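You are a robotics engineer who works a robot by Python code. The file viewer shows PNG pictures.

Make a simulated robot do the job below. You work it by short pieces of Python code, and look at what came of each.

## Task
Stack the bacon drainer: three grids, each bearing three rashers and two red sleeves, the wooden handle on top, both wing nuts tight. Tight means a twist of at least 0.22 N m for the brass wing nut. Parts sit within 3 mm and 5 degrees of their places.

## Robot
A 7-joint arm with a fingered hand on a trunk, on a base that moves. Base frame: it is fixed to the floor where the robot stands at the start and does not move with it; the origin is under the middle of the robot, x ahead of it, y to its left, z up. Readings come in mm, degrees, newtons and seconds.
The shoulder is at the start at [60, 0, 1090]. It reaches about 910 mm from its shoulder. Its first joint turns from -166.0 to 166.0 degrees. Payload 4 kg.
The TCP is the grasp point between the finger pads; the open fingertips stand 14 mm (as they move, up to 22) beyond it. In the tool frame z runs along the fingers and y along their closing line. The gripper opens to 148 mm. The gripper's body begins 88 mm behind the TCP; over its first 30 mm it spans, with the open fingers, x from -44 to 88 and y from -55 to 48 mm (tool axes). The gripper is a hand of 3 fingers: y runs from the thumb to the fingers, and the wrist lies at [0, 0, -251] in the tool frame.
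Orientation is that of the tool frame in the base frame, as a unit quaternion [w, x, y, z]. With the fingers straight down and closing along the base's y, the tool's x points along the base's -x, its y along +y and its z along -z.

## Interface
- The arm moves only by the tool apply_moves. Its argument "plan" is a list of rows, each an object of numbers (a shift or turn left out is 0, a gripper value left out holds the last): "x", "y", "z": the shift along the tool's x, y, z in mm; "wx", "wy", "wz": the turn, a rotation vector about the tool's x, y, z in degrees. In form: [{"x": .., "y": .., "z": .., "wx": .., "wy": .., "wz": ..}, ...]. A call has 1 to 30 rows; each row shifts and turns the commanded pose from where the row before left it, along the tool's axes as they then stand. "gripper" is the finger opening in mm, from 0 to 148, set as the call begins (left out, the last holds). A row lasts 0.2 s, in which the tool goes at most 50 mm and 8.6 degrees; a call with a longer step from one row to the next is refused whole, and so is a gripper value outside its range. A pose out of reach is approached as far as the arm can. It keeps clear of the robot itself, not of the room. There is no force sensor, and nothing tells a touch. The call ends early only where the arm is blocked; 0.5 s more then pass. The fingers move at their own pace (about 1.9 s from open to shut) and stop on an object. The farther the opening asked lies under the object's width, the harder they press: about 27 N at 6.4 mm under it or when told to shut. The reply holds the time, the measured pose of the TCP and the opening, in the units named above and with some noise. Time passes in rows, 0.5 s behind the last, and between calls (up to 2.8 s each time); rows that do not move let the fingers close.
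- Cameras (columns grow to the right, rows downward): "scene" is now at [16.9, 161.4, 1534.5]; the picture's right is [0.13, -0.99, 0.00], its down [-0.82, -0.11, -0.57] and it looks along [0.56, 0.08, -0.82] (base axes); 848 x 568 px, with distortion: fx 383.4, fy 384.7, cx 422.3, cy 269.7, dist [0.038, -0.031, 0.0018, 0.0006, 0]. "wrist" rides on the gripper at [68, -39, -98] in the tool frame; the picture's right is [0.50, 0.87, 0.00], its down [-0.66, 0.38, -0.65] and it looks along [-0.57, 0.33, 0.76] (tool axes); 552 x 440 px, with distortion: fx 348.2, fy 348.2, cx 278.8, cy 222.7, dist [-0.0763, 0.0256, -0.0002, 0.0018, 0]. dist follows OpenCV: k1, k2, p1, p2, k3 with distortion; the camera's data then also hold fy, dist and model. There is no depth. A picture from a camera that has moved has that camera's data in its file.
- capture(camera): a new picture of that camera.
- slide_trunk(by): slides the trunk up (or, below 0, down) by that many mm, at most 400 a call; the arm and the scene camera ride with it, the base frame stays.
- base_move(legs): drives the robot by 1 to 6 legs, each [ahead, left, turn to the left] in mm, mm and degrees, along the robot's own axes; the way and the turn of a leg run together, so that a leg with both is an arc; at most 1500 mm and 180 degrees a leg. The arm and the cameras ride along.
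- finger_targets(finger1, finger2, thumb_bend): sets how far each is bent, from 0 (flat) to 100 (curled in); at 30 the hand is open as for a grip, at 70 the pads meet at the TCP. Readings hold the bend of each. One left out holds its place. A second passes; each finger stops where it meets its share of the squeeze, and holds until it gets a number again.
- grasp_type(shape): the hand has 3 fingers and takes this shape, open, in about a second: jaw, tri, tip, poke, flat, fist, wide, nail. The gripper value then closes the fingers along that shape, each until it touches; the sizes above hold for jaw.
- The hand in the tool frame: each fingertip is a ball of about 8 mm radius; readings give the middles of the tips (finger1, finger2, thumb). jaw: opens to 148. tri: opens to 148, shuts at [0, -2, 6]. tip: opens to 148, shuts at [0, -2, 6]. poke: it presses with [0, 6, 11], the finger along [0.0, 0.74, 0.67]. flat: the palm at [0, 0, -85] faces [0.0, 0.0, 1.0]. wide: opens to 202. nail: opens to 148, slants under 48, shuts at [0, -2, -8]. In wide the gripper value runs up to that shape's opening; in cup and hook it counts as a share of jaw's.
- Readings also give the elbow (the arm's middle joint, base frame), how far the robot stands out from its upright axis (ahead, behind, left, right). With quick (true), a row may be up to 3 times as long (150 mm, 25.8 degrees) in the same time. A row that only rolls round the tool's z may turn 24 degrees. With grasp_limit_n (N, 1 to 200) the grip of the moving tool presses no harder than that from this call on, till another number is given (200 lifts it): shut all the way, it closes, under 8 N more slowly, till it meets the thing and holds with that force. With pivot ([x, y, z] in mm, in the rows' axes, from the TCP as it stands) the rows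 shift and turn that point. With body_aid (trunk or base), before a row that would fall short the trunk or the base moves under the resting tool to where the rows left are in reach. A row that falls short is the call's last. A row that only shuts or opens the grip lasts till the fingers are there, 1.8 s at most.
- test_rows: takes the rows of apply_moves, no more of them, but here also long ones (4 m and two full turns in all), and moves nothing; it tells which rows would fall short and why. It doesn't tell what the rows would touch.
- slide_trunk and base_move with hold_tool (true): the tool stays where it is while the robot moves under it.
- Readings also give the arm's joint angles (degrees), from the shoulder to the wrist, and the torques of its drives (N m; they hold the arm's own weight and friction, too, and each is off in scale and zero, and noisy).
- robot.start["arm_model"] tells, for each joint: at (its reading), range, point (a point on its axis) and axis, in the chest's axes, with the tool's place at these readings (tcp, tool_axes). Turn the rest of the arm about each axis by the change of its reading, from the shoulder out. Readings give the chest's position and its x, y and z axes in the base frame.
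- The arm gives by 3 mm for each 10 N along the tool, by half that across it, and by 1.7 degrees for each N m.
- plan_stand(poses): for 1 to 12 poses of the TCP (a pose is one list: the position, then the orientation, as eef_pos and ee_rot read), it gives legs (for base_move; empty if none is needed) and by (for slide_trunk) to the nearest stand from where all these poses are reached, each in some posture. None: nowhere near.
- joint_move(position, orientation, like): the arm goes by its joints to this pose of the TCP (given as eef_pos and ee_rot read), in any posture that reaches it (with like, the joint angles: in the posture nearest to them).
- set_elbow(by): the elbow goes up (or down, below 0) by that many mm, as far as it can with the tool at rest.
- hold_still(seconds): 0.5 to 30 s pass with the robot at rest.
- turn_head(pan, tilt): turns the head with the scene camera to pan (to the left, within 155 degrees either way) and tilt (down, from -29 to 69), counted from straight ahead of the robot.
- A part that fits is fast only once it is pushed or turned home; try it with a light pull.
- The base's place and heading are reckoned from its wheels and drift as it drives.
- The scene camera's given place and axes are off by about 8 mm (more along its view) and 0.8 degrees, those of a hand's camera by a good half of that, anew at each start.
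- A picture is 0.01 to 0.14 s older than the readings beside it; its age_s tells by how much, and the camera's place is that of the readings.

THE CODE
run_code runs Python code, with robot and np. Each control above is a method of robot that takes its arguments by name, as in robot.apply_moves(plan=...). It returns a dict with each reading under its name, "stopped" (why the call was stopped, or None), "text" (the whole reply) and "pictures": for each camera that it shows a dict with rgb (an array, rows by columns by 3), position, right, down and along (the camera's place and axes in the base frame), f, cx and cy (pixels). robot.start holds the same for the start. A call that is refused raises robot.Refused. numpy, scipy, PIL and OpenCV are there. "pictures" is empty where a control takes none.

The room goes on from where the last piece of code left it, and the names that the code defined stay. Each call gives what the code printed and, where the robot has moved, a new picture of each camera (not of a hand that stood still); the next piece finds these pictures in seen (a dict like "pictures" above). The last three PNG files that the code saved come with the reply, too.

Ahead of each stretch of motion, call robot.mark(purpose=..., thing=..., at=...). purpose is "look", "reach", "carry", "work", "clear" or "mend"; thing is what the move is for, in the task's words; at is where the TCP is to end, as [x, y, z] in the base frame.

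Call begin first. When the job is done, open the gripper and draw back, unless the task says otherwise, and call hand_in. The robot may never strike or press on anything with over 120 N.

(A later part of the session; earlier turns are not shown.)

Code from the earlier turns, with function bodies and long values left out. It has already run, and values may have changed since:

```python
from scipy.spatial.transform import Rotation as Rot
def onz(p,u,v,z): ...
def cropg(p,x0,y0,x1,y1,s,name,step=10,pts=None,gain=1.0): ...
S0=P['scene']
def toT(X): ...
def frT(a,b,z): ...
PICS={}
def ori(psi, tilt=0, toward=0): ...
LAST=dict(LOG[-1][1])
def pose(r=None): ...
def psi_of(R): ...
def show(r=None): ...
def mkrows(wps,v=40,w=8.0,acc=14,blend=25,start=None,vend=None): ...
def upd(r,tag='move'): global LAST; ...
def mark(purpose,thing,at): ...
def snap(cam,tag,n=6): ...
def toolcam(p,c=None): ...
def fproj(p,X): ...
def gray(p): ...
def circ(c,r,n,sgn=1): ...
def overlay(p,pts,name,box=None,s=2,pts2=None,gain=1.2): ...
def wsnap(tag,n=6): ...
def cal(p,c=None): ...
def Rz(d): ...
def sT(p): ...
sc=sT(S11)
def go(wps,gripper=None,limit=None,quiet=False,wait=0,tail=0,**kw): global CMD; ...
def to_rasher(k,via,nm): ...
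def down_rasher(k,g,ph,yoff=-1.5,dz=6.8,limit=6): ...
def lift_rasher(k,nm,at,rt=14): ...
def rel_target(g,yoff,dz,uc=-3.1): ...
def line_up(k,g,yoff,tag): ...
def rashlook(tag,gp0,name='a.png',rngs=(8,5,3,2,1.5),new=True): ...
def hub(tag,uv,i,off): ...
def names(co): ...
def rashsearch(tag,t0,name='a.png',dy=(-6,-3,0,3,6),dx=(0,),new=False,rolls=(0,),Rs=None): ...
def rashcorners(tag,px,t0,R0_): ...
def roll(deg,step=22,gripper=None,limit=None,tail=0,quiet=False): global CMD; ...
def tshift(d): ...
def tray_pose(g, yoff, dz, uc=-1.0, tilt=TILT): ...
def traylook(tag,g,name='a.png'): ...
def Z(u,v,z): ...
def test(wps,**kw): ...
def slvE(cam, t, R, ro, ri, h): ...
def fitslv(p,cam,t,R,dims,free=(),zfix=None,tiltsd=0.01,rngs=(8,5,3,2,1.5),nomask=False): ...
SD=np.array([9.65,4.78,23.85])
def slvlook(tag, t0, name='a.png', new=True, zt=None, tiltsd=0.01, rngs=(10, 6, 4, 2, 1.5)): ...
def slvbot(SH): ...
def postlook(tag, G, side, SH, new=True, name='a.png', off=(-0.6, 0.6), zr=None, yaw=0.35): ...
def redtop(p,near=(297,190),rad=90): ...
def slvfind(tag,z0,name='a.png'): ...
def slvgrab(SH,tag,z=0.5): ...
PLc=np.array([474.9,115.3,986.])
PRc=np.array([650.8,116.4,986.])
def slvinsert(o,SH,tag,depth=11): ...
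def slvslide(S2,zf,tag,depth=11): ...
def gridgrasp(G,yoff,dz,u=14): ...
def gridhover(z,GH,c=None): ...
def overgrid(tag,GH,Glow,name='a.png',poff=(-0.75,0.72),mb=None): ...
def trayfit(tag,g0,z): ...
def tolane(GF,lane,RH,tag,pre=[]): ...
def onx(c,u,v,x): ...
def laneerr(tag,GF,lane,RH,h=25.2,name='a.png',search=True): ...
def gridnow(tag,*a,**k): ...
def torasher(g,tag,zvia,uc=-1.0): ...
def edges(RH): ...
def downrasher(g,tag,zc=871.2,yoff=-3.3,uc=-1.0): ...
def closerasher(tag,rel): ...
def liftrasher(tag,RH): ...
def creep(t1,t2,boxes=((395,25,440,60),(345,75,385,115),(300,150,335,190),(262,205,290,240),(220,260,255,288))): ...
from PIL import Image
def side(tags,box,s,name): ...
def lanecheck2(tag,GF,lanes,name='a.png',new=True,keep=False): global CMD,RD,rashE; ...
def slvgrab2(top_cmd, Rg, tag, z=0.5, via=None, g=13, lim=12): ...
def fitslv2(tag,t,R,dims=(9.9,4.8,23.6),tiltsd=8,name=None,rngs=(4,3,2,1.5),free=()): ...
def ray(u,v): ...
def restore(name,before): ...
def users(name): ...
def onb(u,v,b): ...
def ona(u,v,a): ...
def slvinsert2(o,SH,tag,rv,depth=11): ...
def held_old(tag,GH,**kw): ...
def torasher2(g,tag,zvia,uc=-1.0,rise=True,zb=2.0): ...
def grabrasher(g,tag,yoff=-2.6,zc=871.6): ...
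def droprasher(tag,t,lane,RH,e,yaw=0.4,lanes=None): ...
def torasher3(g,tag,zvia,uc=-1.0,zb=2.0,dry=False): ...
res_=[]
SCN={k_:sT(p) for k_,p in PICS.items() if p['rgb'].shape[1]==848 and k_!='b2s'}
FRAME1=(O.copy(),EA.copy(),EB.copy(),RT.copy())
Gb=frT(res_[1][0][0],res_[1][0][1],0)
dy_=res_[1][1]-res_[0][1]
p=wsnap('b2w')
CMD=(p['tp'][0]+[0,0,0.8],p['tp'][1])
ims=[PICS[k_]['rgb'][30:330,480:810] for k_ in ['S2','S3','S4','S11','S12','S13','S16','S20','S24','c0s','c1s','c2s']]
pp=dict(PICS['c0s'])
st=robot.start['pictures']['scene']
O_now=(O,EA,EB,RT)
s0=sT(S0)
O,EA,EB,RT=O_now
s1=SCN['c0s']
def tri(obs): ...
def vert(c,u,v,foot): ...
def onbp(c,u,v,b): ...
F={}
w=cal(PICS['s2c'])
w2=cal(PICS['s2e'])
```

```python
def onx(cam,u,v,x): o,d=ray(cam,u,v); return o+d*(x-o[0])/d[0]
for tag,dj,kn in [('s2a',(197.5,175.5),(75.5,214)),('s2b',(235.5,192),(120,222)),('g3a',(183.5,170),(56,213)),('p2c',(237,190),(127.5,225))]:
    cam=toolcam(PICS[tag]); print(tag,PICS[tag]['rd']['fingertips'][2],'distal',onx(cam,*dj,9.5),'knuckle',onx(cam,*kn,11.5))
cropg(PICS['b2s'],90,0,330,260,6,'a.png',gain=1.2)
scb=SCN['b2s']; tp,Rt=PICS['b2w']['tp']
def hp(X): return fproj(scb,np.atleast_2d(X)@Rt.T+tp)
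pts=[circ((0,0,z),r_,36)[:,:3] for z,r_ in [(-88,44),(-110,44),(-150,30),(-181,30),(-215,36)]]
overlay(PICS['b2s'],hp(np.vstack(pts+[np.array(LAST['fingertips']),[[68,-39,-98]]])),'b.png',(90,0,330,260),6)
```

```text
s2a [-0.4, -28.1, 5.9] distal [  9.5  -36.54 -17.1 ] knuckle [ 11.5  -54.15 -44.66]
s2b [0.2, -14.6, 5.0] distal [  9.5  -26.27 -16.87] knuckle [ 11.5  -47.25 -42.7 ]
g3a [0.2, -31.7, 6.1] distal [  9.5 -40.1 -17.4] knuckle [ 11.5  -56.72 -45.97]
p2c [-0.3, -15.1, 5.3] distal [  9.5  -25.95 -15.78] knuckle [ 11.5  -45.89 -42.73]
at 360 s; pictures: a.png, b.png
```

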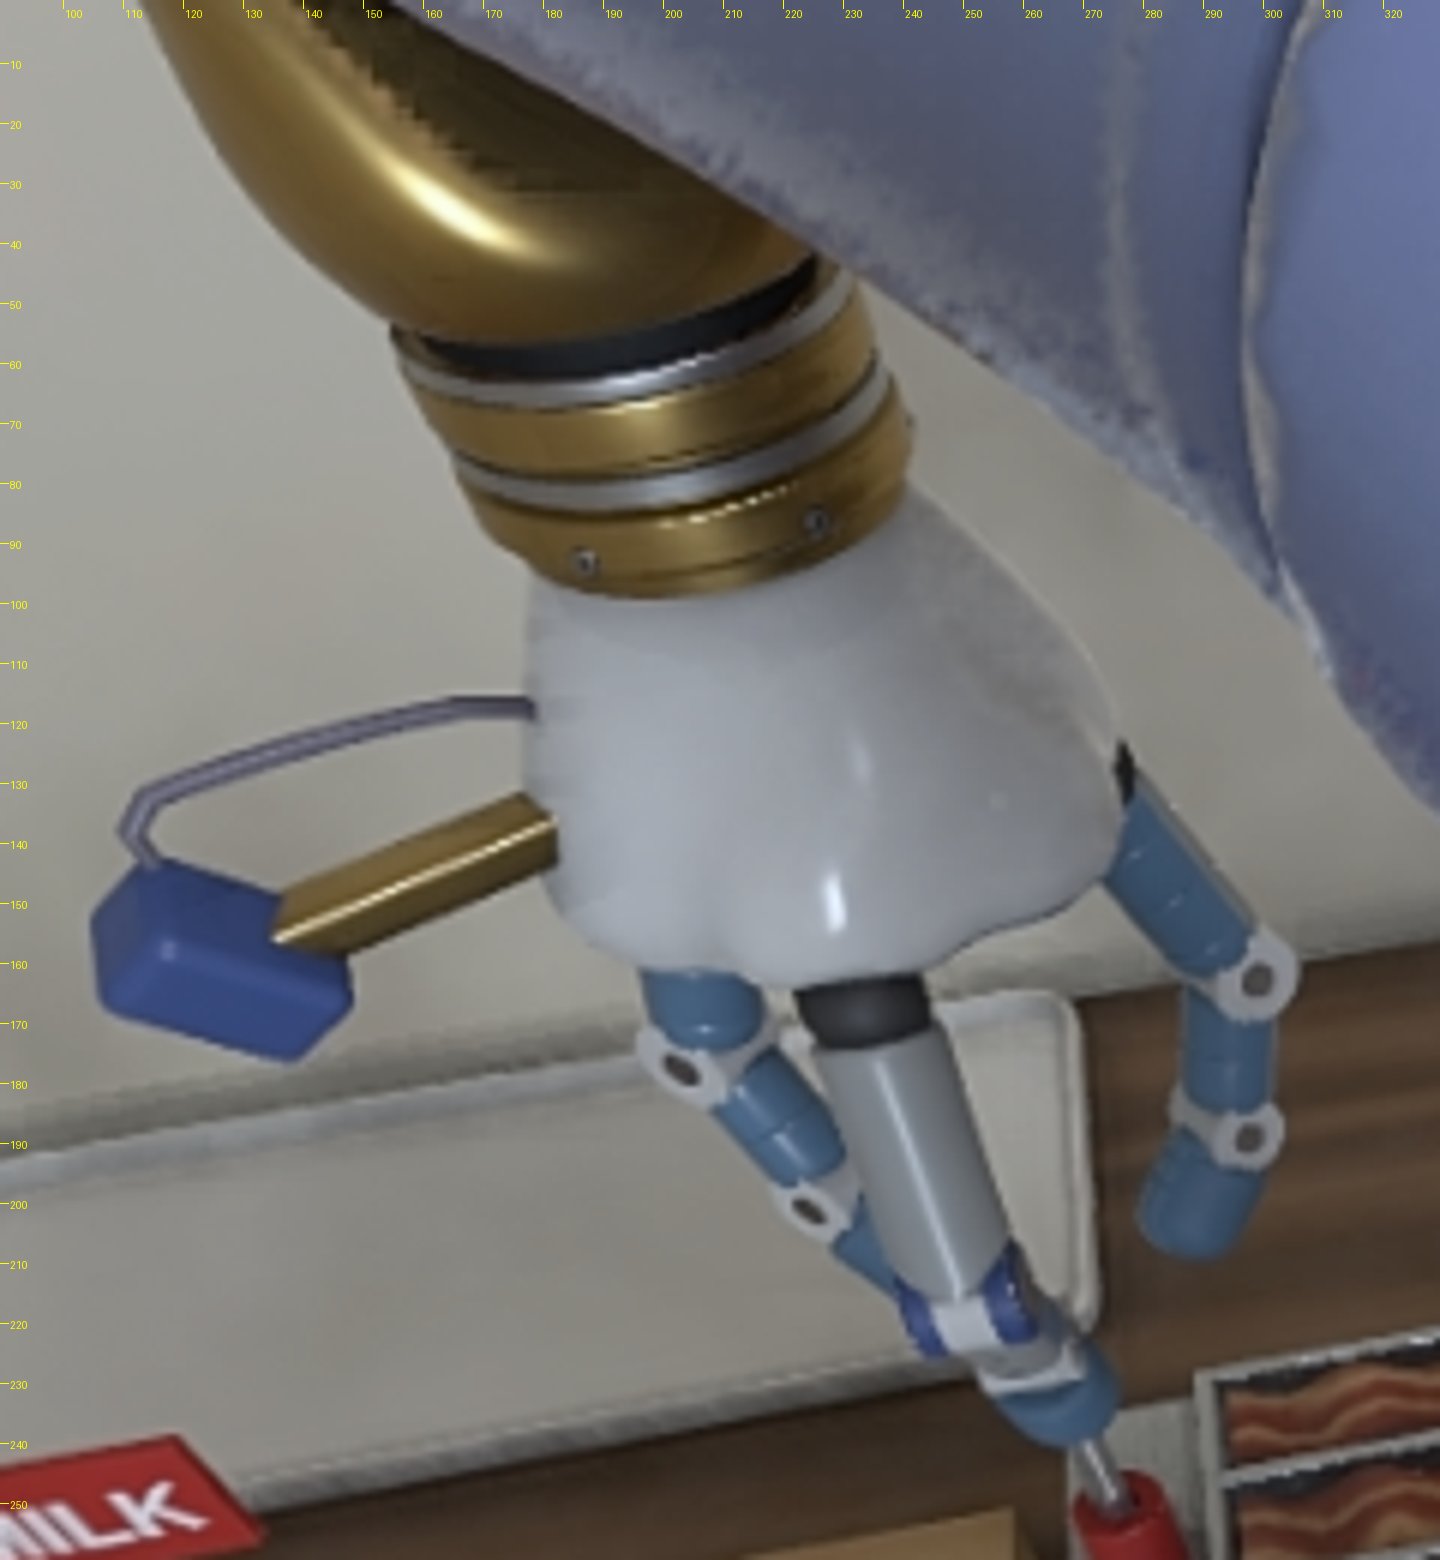

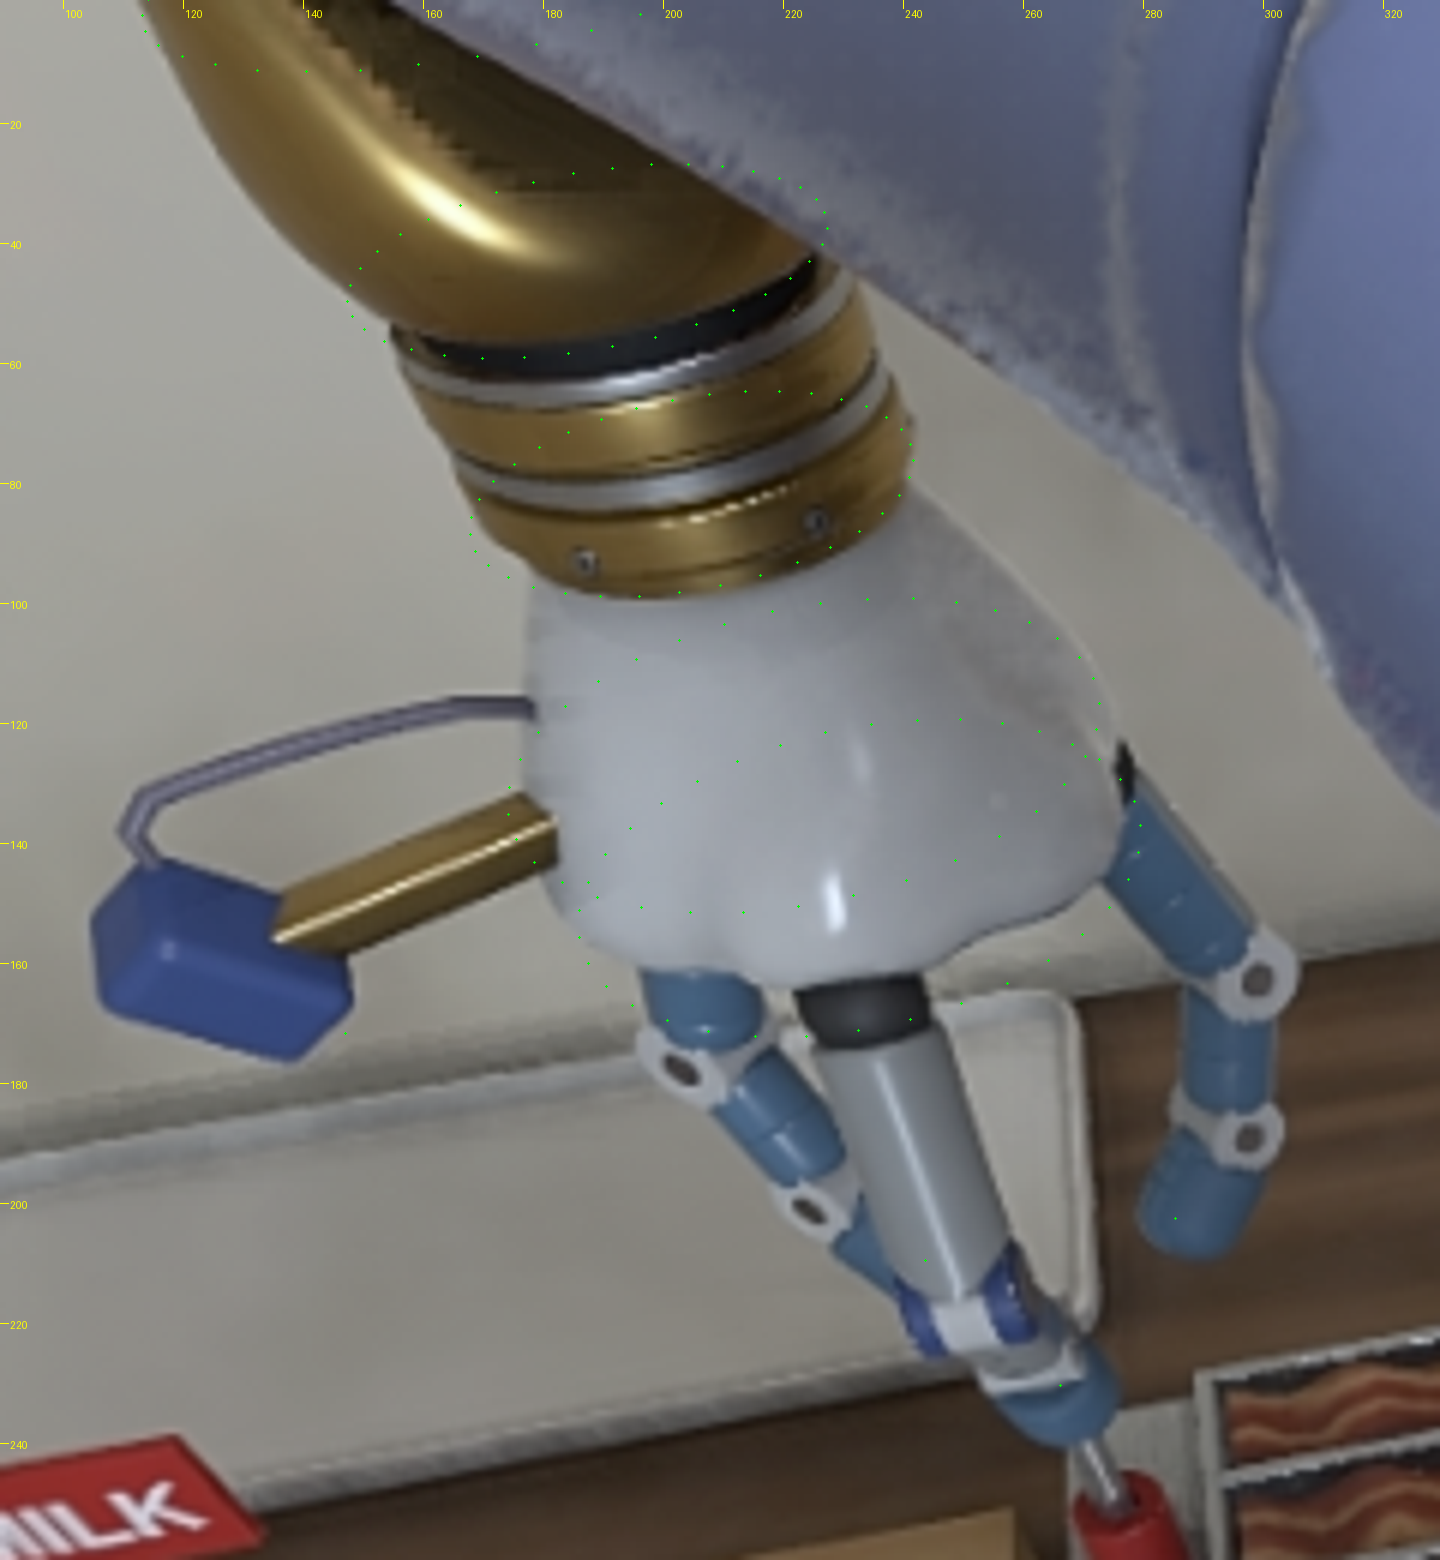

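```python
FDIR=[np.array([.866,.5,0]),np.array([-.866,.5,0]),np.array([0,-1.,0])]
def handpts(rs):
    # spheres (x,y,z,r,label) in the tool frame
    P=[];L=[]
    def cap(a,b,ra,rb,lab,n=6):
        for s in np.linspace(0,1,n): P.append([*(a+(b-a)*s),ra+(rb-ra)*s]); L.append(lab)
    for i,(d,r) in enumerate(zip(FDIR,np.broadcast_to(rs,3))):
        Z_=np.array([0,0,1.]); tip=d*r+6*Z_; dj=d*(26+0.8*(r-14.6))-17*Z_; kn=d*(47+0.53*(r-14.6))-44*Z_; ba=d*35-90*Z_; nm=['f1','f2','th'][i]
        cap(tip,dj,8.7,10,nm+'d'); cap(dj,kn,10.5,12,nm+'m'); cap(kn,ba,12,11,nm+'p'); P.append([*(d*(r-3.5)+14.3*Z_),2]); L.append(nm+'n')
    for an in np.radians(np.arange(0,360,20)):
        for z,rr in[(-98,33),(-115,34)]: P.append([rr*np.cos(an),rr*np.sin(an),z,13]); L.append('body')
    for x in(-15,0,15):
        for y in(-15,0,15): P.append([x,y,-98,13]); L.append('palm')
    cap(np.array([0,0,-135.]),np.array([0,0,-190.]),36,32,'neck',4); cap(np.array([0,0,-215.]),np.array([0,0,-251.]),38,38,'wrist',3)
    cap(np.array([68,-39,-100.]),np.array([74,-43,-108.]),17,17,'cam',2); cap(np.array([35,-20,-112.]),np.array([68,-39,-105.]),6,6,'cam',4)
    return np.array(P),np.array(L)
def sdbox(X,lo,hi):
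    d=np.maximum(np.array(lo)-X,X-np.array(hi)); return np.linalg.norm(np.maximum(d,0),axis=1)+np.minimum(d.max(1),0)
def sdcyl(X,c,r,z0,z1):
    d=np.c_[np.linalg.norm(X[:,:2]-np.array(c[:2]),axis=1)-r,np.maximum(z0-X[:,2],X[:,2]-z1)]; return np.linalg.norm(np.maximum(d,0),axis=1)+np.minimum(d.max(1),0)
OBJ=dict(ospoon=(926,378),yspoon=(997,377),teal=(925,429),white=(996,429),s6=(975.5,363),nut1=(889,402),glid=(941,298),plid=(1032,299),blid=(853,295),yjar=(936,208),ojar=(1026,210),bjar=(758,211))
SHELF=[271,1184]
def world(X,skip=()):
    D={}
    for k in('ospoon','yspoon'):
        a,b=OBJ[k]; D[k]=np.minimum(sdbox(X,(a-5,b-3.5,860),(a+5,b+3.5,920)),sdbox(X,(a-11,b-5,917),(a+11,b+5,954)))
    for k in('teal','white'):
        a,b=OBJ[k]; D[k]=np.minimum(sdbox(X,(a-6,b-3.5,860),(a+6,b+3.5,946)),sdbox(X,(a-31,b-3.5,944),(a+31,b+3.5,981)))
    for k in('glid','plid','blid'): D[k]=np.minimum(sdcyl(X,OBJ[k],29,860,872),sdcyl(X,OBJ[k],8,860,886))
    for k in('yjar','ojar','bjar'): D[k]=sdcyl(X,OBJ[k],27,860,915)
    D['s6']=sdcyl(X,OBJ['s6'],10,860,884); D['nut1']=sdcyl(X,OBJ['nut1'],22,860,886)
    D['shelf']=sdbox(X,(618,SHELF[0],SHELF[1]),(1160,490,1500)); D['wall']=483-X[:,1]; D['table']=X[:,2]-860
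    D['marble']=sdbox(X,(697,58,860),(1125,168,903)); D['posts']=np.minimum(sdcyl(X,PLc,4,860,986),sdcyl(X,PRc,4,860,986))
    D['bracket']=np.minimum(sdbox(X,(660,400,1110),(680,490,1190)),sdbox(X,(1095,400,1110),(1120,490,1190)))
    return {k:v for k,v in D.items() if k not in skip}
SHO=toT(LAST['chest position'])+[-1,60,0]
def armpts(p,R):
    W=p-251*R[:,2]; d=np.linalg.norm(W-SHO); u=(W-SHO)/d; x=(d*d+338**2-324**2)/(2*d); h=np.sqrt(max(338**2-x*x,0)); up=np.array([0,0,1.])-u[2]*u; up/=np.linalg.norm(up)
    E=SHO+x*u+h*up; s=np.linspace(0,1,12)[:,None]; return np.c_[W+(E-W)*s,38+17*np.minimum(1,s[:,0]*1.5)],E,d
def clear(wps,rs=28,skip=(),start=None,lim=25,extra=None,**kw):
    rows,path=mkrows(wps,start=start or CMD,**kw); H,L=handpts(rs); best={}
    if extra is not None: H=np.vstack([H,extra]); L=np.r_[L,['held']*len(extra)]
    seq=[start or CMD]+path; fine=[]
    for (p0,R0_),(p1,R1) in zip(seq[:-1],seq[1:]):
        rv=Rot.from_matrix(R0_.T@R1).as_rotvec()
        for s in(.25,.5,.75,1): fine.append((p0+(p1-p0)*s,R0_@Rot.from_rotvec(rv*s).as_matrix()))
    for i,(p,R) in enumerate(fine):
        A,E,d=armpts(p,R); X=np.vstack([H[:,:3]@R.T+p,A[:,:3]]); rr=np.r_[H[:,3],A[:,3]]; LL=np.r_[L,['forearm']*len(A)]
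        for k,v in world(X,skip).items():
            j=np.argmin(v-rr); c=(v-rr)[j]
            if k not in best or c<best[k][0]: best[k]=(c,LL[j],i//4,p.round(0))
    print(len(rows),'rows; reach %.0f elbow'%d,E.round(0))
    for k,v in sorted(best.items(),key=lambda kv:kv[1][0]):
        if v[0]<lim: print('   %-7s %5.1f by %s at row %d %s'%(k,*v))
print(SHO,armpts(*CMD)[1],toT(LAST['elbow']))
S6=np.array([*OBJ['s6'],883.5])
wA=[(np.array([700,120,1030.]),ori(62,12,20),46),(np.array([900,185,990.]),ori(25,30,10),46),(S6+[-10,-85,52],ori(15,30,10),30)]
wB=[(S6+[-3,-42,28],ori(15,26,10),14),(S6+[0,-8,17],ori(15,20,10),10),(S6+[0,0,1],ori(15,11,10),6)]
clear(wA); clear(wB,start=wA[-1][:2]); test(wA+wB)
```

```text
[ 699.03 -212.83  893.  ] [ 656.35 -148.54 1222.07] [ 655.37 -151.52 1223.3 ]
16 rows; reach 512 elbow [ 767. -111. 1208.]
   yjar     10.2 by f1d at row 14 [950. 256. 948.]
12 rows; reach 639 elbow [ 822.   29. 1095.]
   glid      4.0 by f1d at row 4 [972. 321. 912.]
   table     4.6 by f1n at row 11 [976. 363. 884.]
   yspoon    7.9 by thd at row 11 [976. 363. 884.]
   s6        8.0 by f1d at row 11 [976. 363. 884.]
   teal      9.0 by f2m at row 11 [976. 363. 884.]
   white     9.2 by f2m at row 11 [976. 363. 884.]
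   shelf     9.7 by wrist at row 7 [975. 353. 901.]
   ospoon    9.7 by f2m at row 7 [975. 349. 902.]
   yjar     13.5 by f1m at row 0 [966. 279. 935.]
   plid     23.5 by thd at row 5 [974. 335. 907.]
26 every row is in reach
at 360 s; pictures: scene, wrist
```

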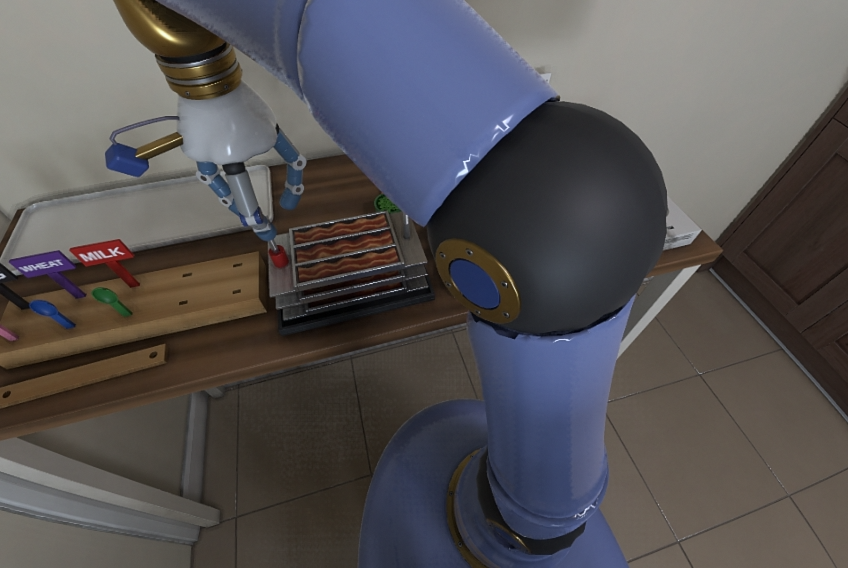

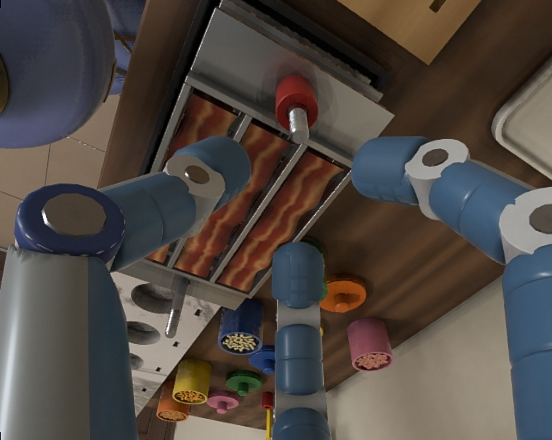

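```python
wA=[(np.array([700,130,1035.]),ori(60,10,20),46),(np.array([900,195,1000.]),ori(25,27,10),46),(S6+[-10,-85,70],ori(15,29,10),30)]
clear(wA)
go(wA,tail=1)
p=wsnap('s6a'); s=snap('scene','s6as',12); SCN['s6as']=sT(s)
cropg(p,0,0,552,440,3,'a.png',gain=1.3)
```

```text
15 rows; reach 526 elbow [ 767. -111. 1208.]
t 363.6 T [963.68 275.41 953.8 ] psi 14.90 zax [0.0844, 0.4748, -0.8761] gap 39.5 stop None
   q [-6.5, 20.3, -51.0, 87.8, 35.8, 57.4, -129.1] tq [0.02, -12.65, -2.62, -7.22, 0.28, -0.34, 0.0] elbow [ 717.69  -72.95 1199.3 ] tips [[24.4, 14.0, 5.9], [-23.8, 13.3, 6.0], [-0.2, -27.5, 6.5]]
   rows 16 camTCP [963.5  275.74 952.55] err [-2.   -2.26 -0.95] rot err [-0.18  0.09  0.16]
at 364 s; pictures: scene, wrist, a.png
```

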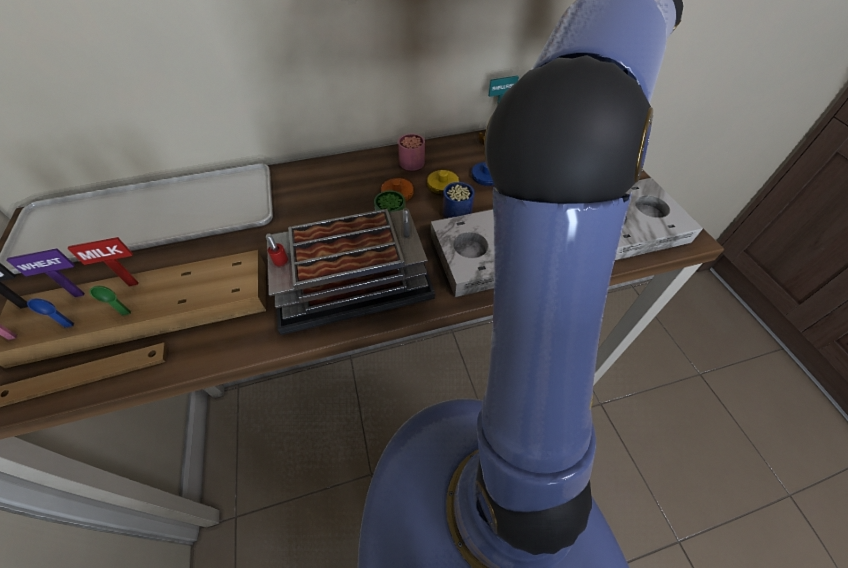

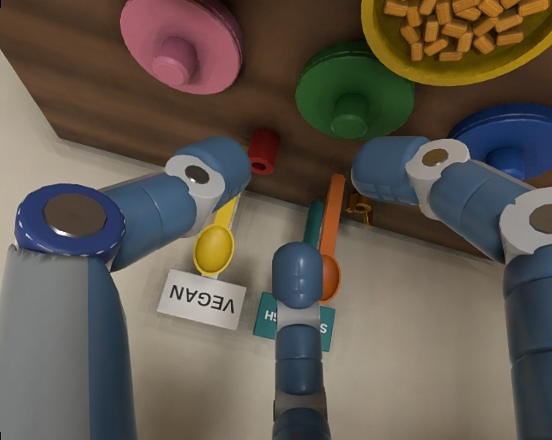

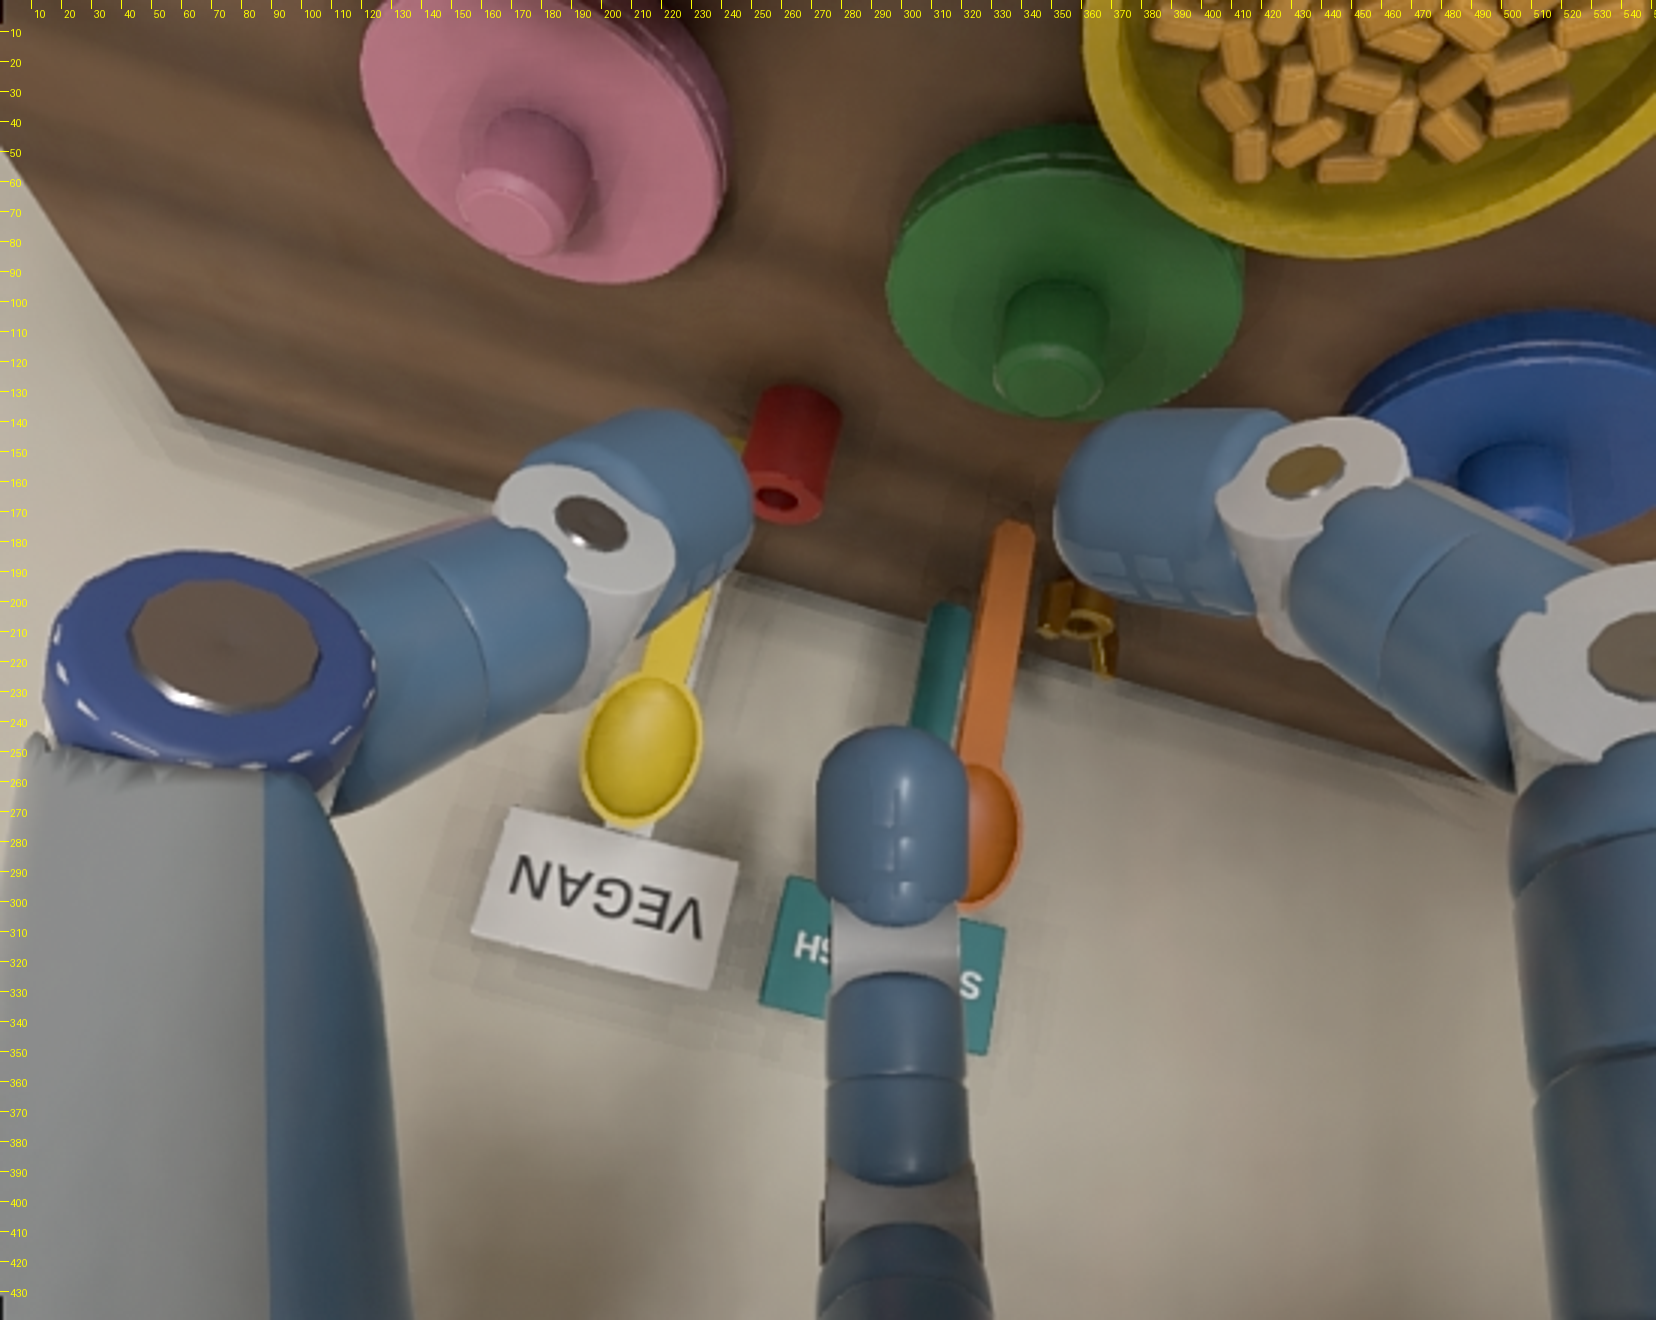

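```python
p=PICS['s6a']; cam=cal(p); tp,Rt=p['tp']
t1,R1,dm,info=fitslv(p,cam,onz(cam,258.3,165.8,883.5),np.eye(3),SD,zfix=lambda t,R,d:(t[2]-883.5)/0.1,rngs=(5,3,2,1.5),nomask=True); print('s6',t1,info['n'],info['med'],'hole ray',onz(cam,258.3,165.8,883.5))
of=onz(cam,338,173.5,860); tf=onz(cam,316.5,200.5,860); print('orange foot(front)',of,'teal foot',tf,'yellow foot corner',onz(cam,247,146,860))
for nm,u,v in [('y top',206,275),('y neck',217,224),('y left',193,250),('y right',233.7,248),('o top',322,302.5),('o right',340,277)]: print(nm,onbp(cam,u,v,of[1]))
for nm,u,v in [('w1',170.5,268.5),('w2',246,287),('w3',236,330),('w4',157,310.5),('t1',262.5,292),('t2',335,309),('t3',328.5,351.5)]: print(nm,onbp(cam,u,v,tf[1]))
for nm,u,v,z in [('green knob',349,126.5,884),('green lid',354,97,872),('pink knob',169,71,884),('pink lid',180,45,872),('nut hub',363,207.5,874),('wing',349,210,884),('wing',368.5,224,884),('table corner',59,137,860)]: print(nm,onz(cam,u,v,z))
mark('look','shelf',CMD[0])
r=robot.turn_head(pan=-15,tilt=38); upd(r); s=snap('scene','shs',12); SCN['shs']=sT(s)
Image.fromarray(s['rgb']).resize((1696,1136),Image.LANCZOS).save('a.png')
```

```text
s6 [977.94 371.62 883.43] 76 0.17 hole ray [978.12 371.   883.5 ]
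orange foot(front) [919.01 388.62 860.  ] teal foot [919.04 439.93 860.  ] yellow foot corner [989.19 388.71 860.  ]
y top [991.4  388.62 957.53]
y neck [993.73 388.62 923.54]
y left [1003.46  388.62  944.37]
y right [979.24 388.62 936.27]
o top [915.68 388.62 956.4 ]
o right [906.17 388.62 936.88]
w1 [1020.09  439.93  949.53]
w2 [961.33 439.93 948.85]
w3 [961.04 439.93 981.64]
w4 [1020.03  439.93  981.49]
t1 [947.96 439.93 949.47]
t2 [887.98 439.93 948.7 ]
t3 [888.11 439.93 981.73]
green knob [941.49 307.65 884.  ]
green lid [943.63 299.96 872.  ]
pink knob [1032.72  308.42  884.  ]
pink lid [1031.08  302.65  872.  ]
nut hub [890.61 402.49 874.  ]
wing [904.66 393.98 884.  ]
wing [882.43 407.35 884.  ]
table corner [1150.96  458.94  860.  ]
at 365 s; pictures: scene, wrist, a.png
```

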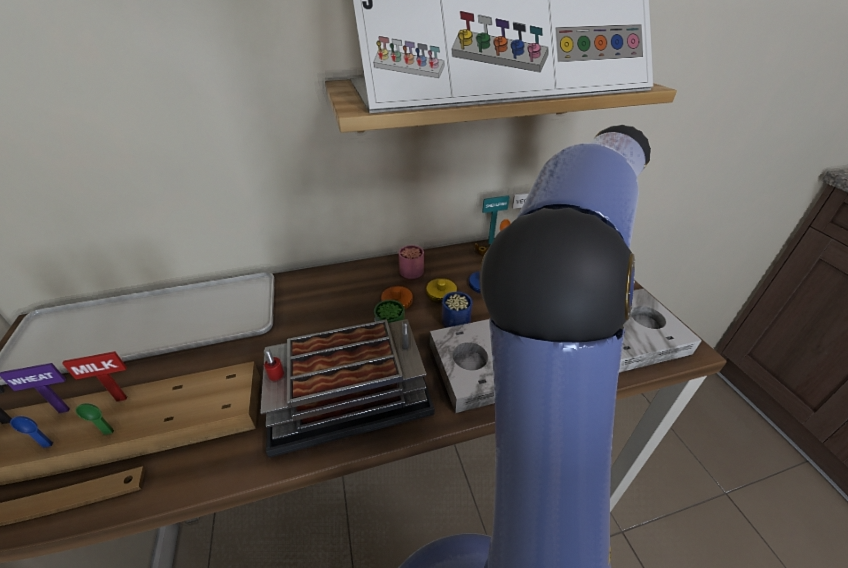

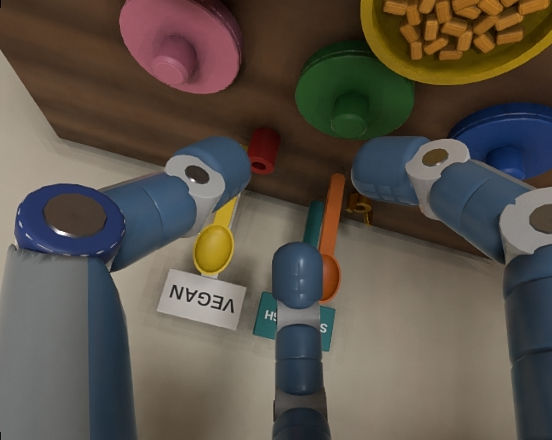

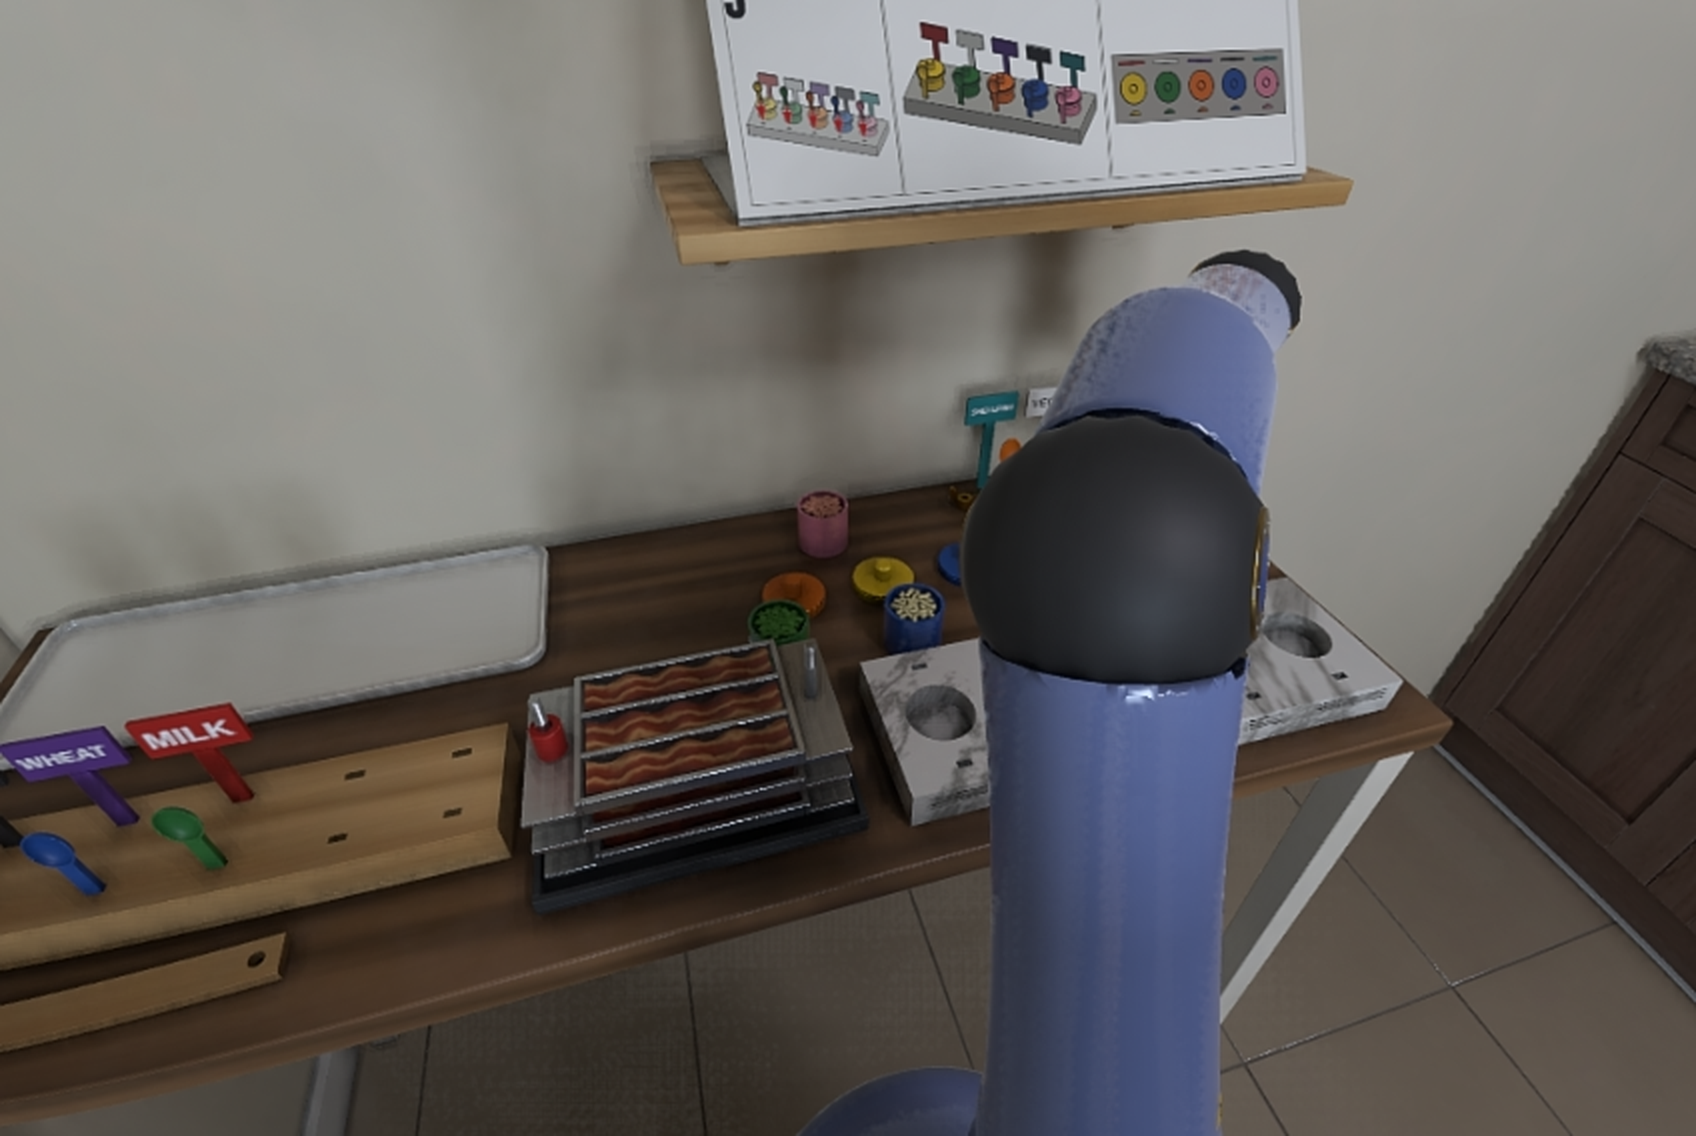

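```python
cropg(PICS['s6a'],180,115,390,315,7,'a.png',gain=1.4)
X6=np.array([[978,368,883.5],[995,385,860],[995,385,955],[920,388,860]])
cand=[]
for k_,p in PICS.items():
    if p['rgb'].shape[1]==552 and 'tp' in p and k_!='s6a':
        cam=cal(p)
        if ((X6-cam['position'])@cam['along']).min()<100: continue
        uv=fproj(cam,X6); 
        if 0<uv[0,0]<552 and 0<uv[0,1]<432:
            gray(p); u,v=uv[0].round().astype(int); a=p['rgb'][max(v-14,0):v+6,u-10:u+10].astype(float); red=((a[...,0]>2*a[...,1])&(a[...,0]>40)).sum()
            if red>60: cand.append(k_); print(k_,cam['position'].round(0),uv.round(0).tolist(),red)
cropg(PICS['shs'],300,60,700,150,4,'c.png',gain=1.1)
```

```text
s1d [ 410.   70. 1119.] [[263.0, 412.0], [267.0, 403.0], [266.0, 462.0], [289.0, 389.0]] 150
s1e [ 413.   70. 1103.] [[264.0, 420.0], [269.0, 411.0], [268.0, 471.0], [292.0, 397.0]] 163
s1f [ 414.   70. 1088.] [[264.0, 429.0], [268.0, 420.0], [267.0, 482.0], [292.0, 406.0]] 151
s4d [ 413.   70. 1110.] [[264.0, 416.0], [268.0, 407.0], [267.0, 467.0], [290.0, 393.0]] 152
s4e [ 416.   69. 1086.] [[265.0, 430.0], [269.0, 420.0], [269.0, 483.0], [293.0, 406.0]] 146
p3 [ 502.  105. 1063.] [[269.0, 424.0], [274.0, 413.0], [273.0, 485.0], [302.0, 396.0]] 134
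p3b [ 503.  104. 1057.] [[267.0, 431.0], [272.0, 420.0], [271.0, 494.0], [300.0, 404.0]] 198
p3c [ 503.  104. 1057.] [[267.0, 431.0], [272.0, 420.0], [271.0, 494.0], [300.0, 403.0]] 195
s5c [ 414.   72. 1112.] [[263.0, 414.0], [267.0, 405.0], [266.0, 464.0], [290.0, 391.0]] 167
s5d [ 411.   66. 1081.] [[264.0, 407.0], [268.0, 397.0], [268.0, 456.0], [291.0, 384.0]] 139
s5e [ 413.   66. 1048.] [[265.0, 427.0], [269.0, 416.0], [269.0, 480.0], [293.0, 404.0]] 157
s5f [ 421.   73. 1117.] [[265.0, 408.0], [269.0, 399.0], [268.0, 458.0], [292.0, 384.0]] 162
b2w [ 421.   74. 1118.] [[267.0, 407.0], [271.0, 399.0], [270.0, 457.0], [294.0, 384.0]] 165
at 365 s; pictures: a.png, c.png
```

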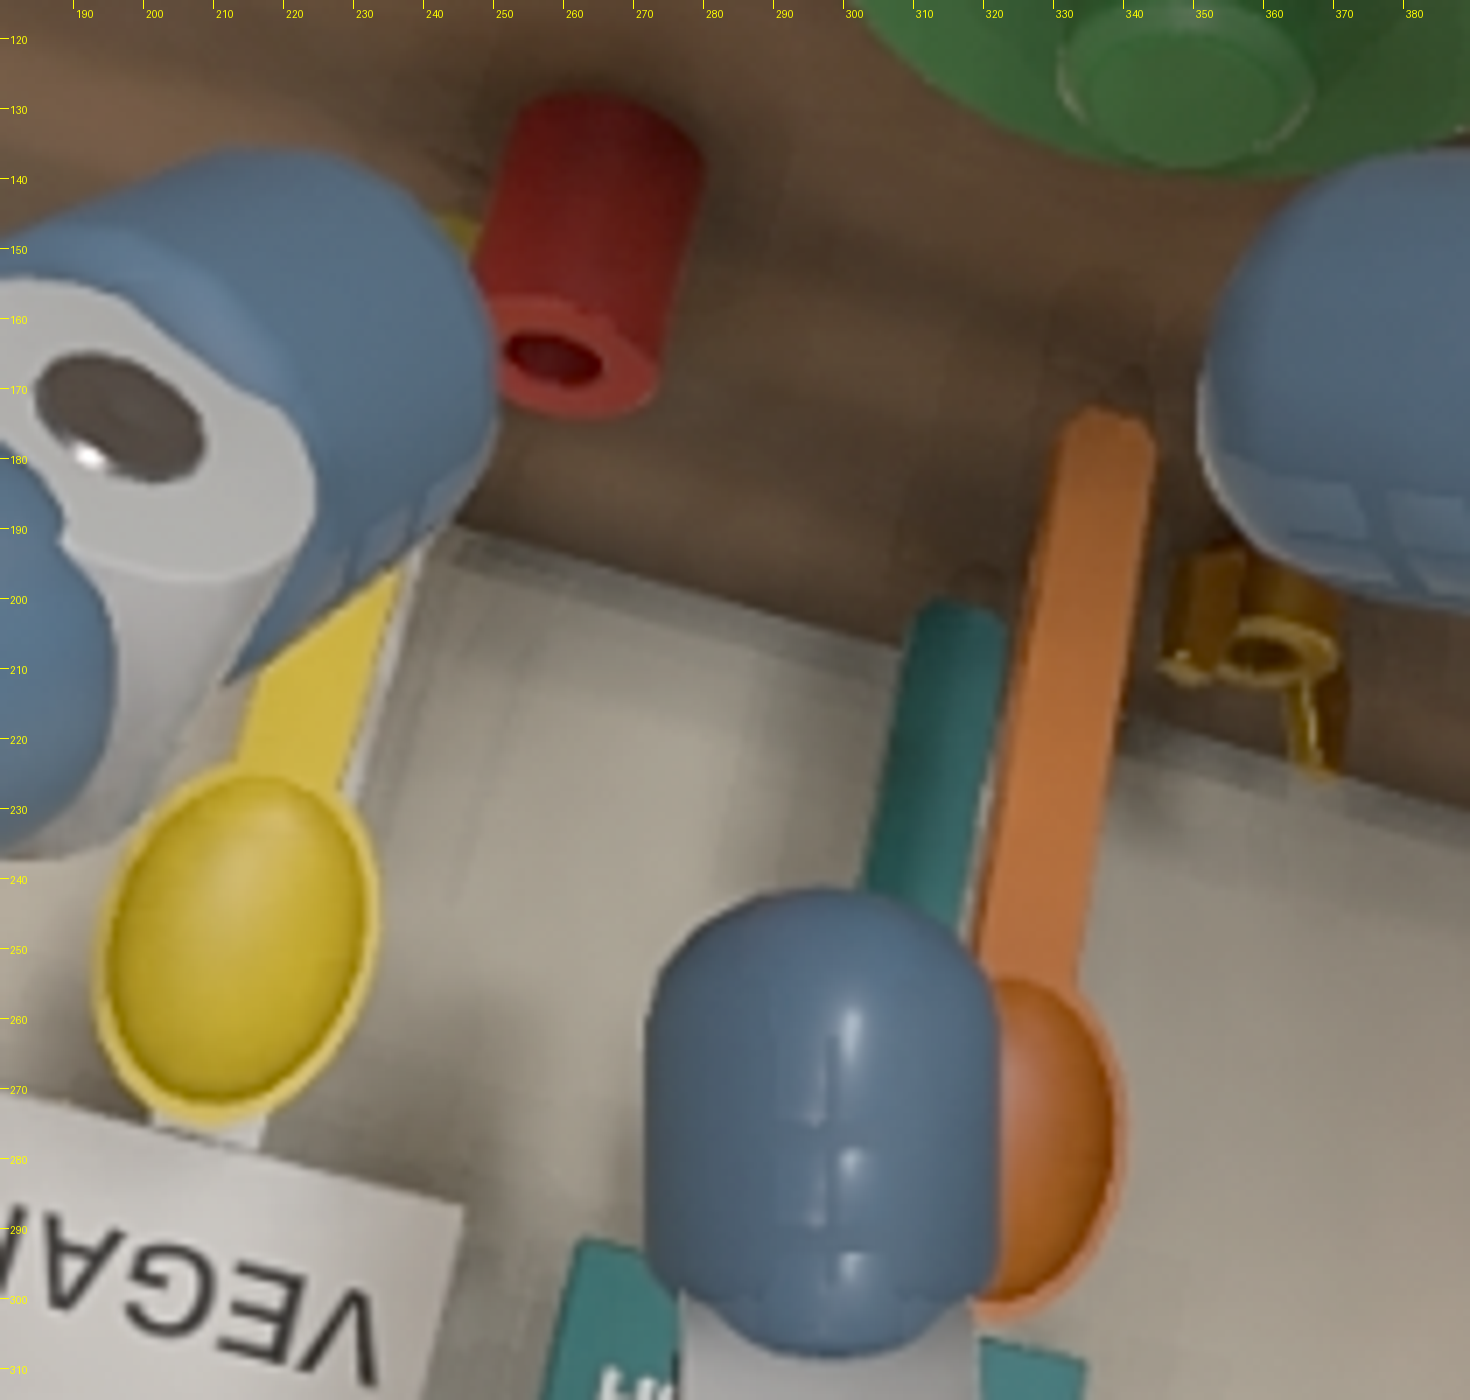

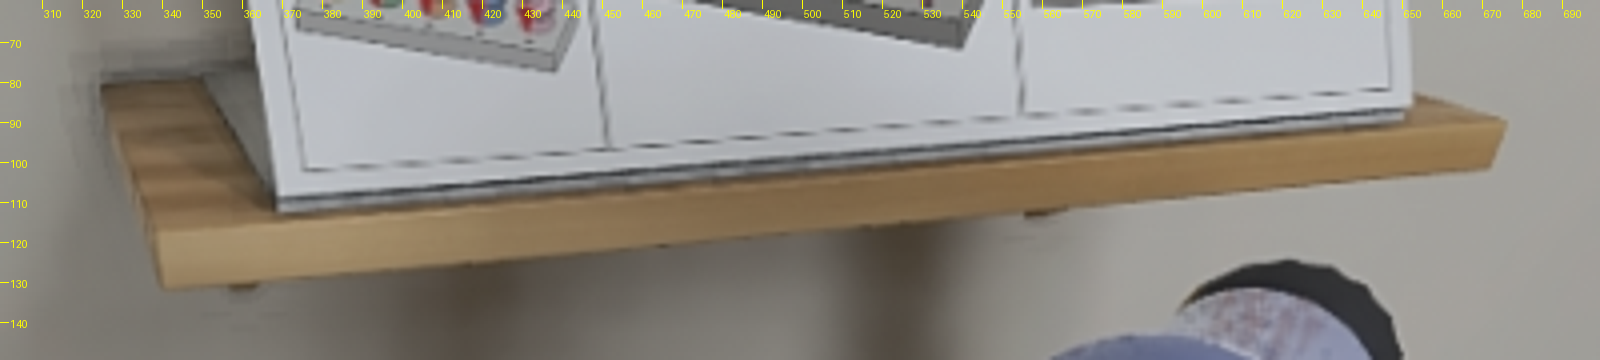

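```python
sh=SCN['shs']; print(sh['position'])
print('shelf FL bottom',tri([(s0,589.7,41),(s1,541.8,119.3),(sh,340,131.3)]),tri([(s1,541.8,119.3),(sh,340,131.3)]))
print('shelf FR bottom',tri([(s0,832,28.5),(s1,791.8,79.8),(sh,671.5,101.3)]),tri([(s1,791.8,79.8),(sh,671.5,101.3)]))
print('BL top',tri([(s1,493.5,53.3),(sh,324,80.3)]),'teal tl (wrist 888,440,981.7)',tri([(s1,595.5,146.5),(sh,482.3,198.8)]))
W_=toT(LAST['eef_pos'])-251*pose()[1][:,2]; print('wrist',W_,fproj(sh,W_[None]),'38 above',fproj(sh,(W_+[0,0,38])[None]))
def vlines(cam,cs,z0,z1): return fproj(cam,np.vstack([np.c_[np.tile(c,(12,1)),np.linspace(z0,z1,12)] for c in cs]))
for k_,nm in [('b2w','a.png'),('s5d','b.png')]:
    cam=cal(PICS[k_]); overlay(PICS[k_],fproj(cam,np.vstack([circ((978,371.6,883.5),10,24)[:,:3],circ((978,371.6,860),10,24)[:,:3]])),nm,(240,370,300,440),14,pts2=vlines(cam,[(991.5,391)],860,955))
```

```text
[ 573.33 -240.91 1360.1 ]
shelf FL bottom (array([ 605.54,  241.04, 1202.67]), [3.6, 2.8, 1.4]) (array([ 605.42,  245.44, 1202.11]), [0.7, 0.7])
shelf FR bottom (array([1097.32,  240.37, 1204.32]), [6.2, 2.5, 4.2]) (array([1095.57,  242.94, 1203.88]), [1.5, 1.5])
BL top (array([ 604.72,  454.98, 1216.41]), [0.8, 0.8]) teal tl (wrist 888,440,981.7) (array([890.01, 419.12, 984.38]), [0.7, 0.7])
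wrist [ 942.03  156.46 1173.63] [[615.11 152.26]] 38 above [[624.86 121.72]]
at 365 s; pictures: a.png, b.png
```

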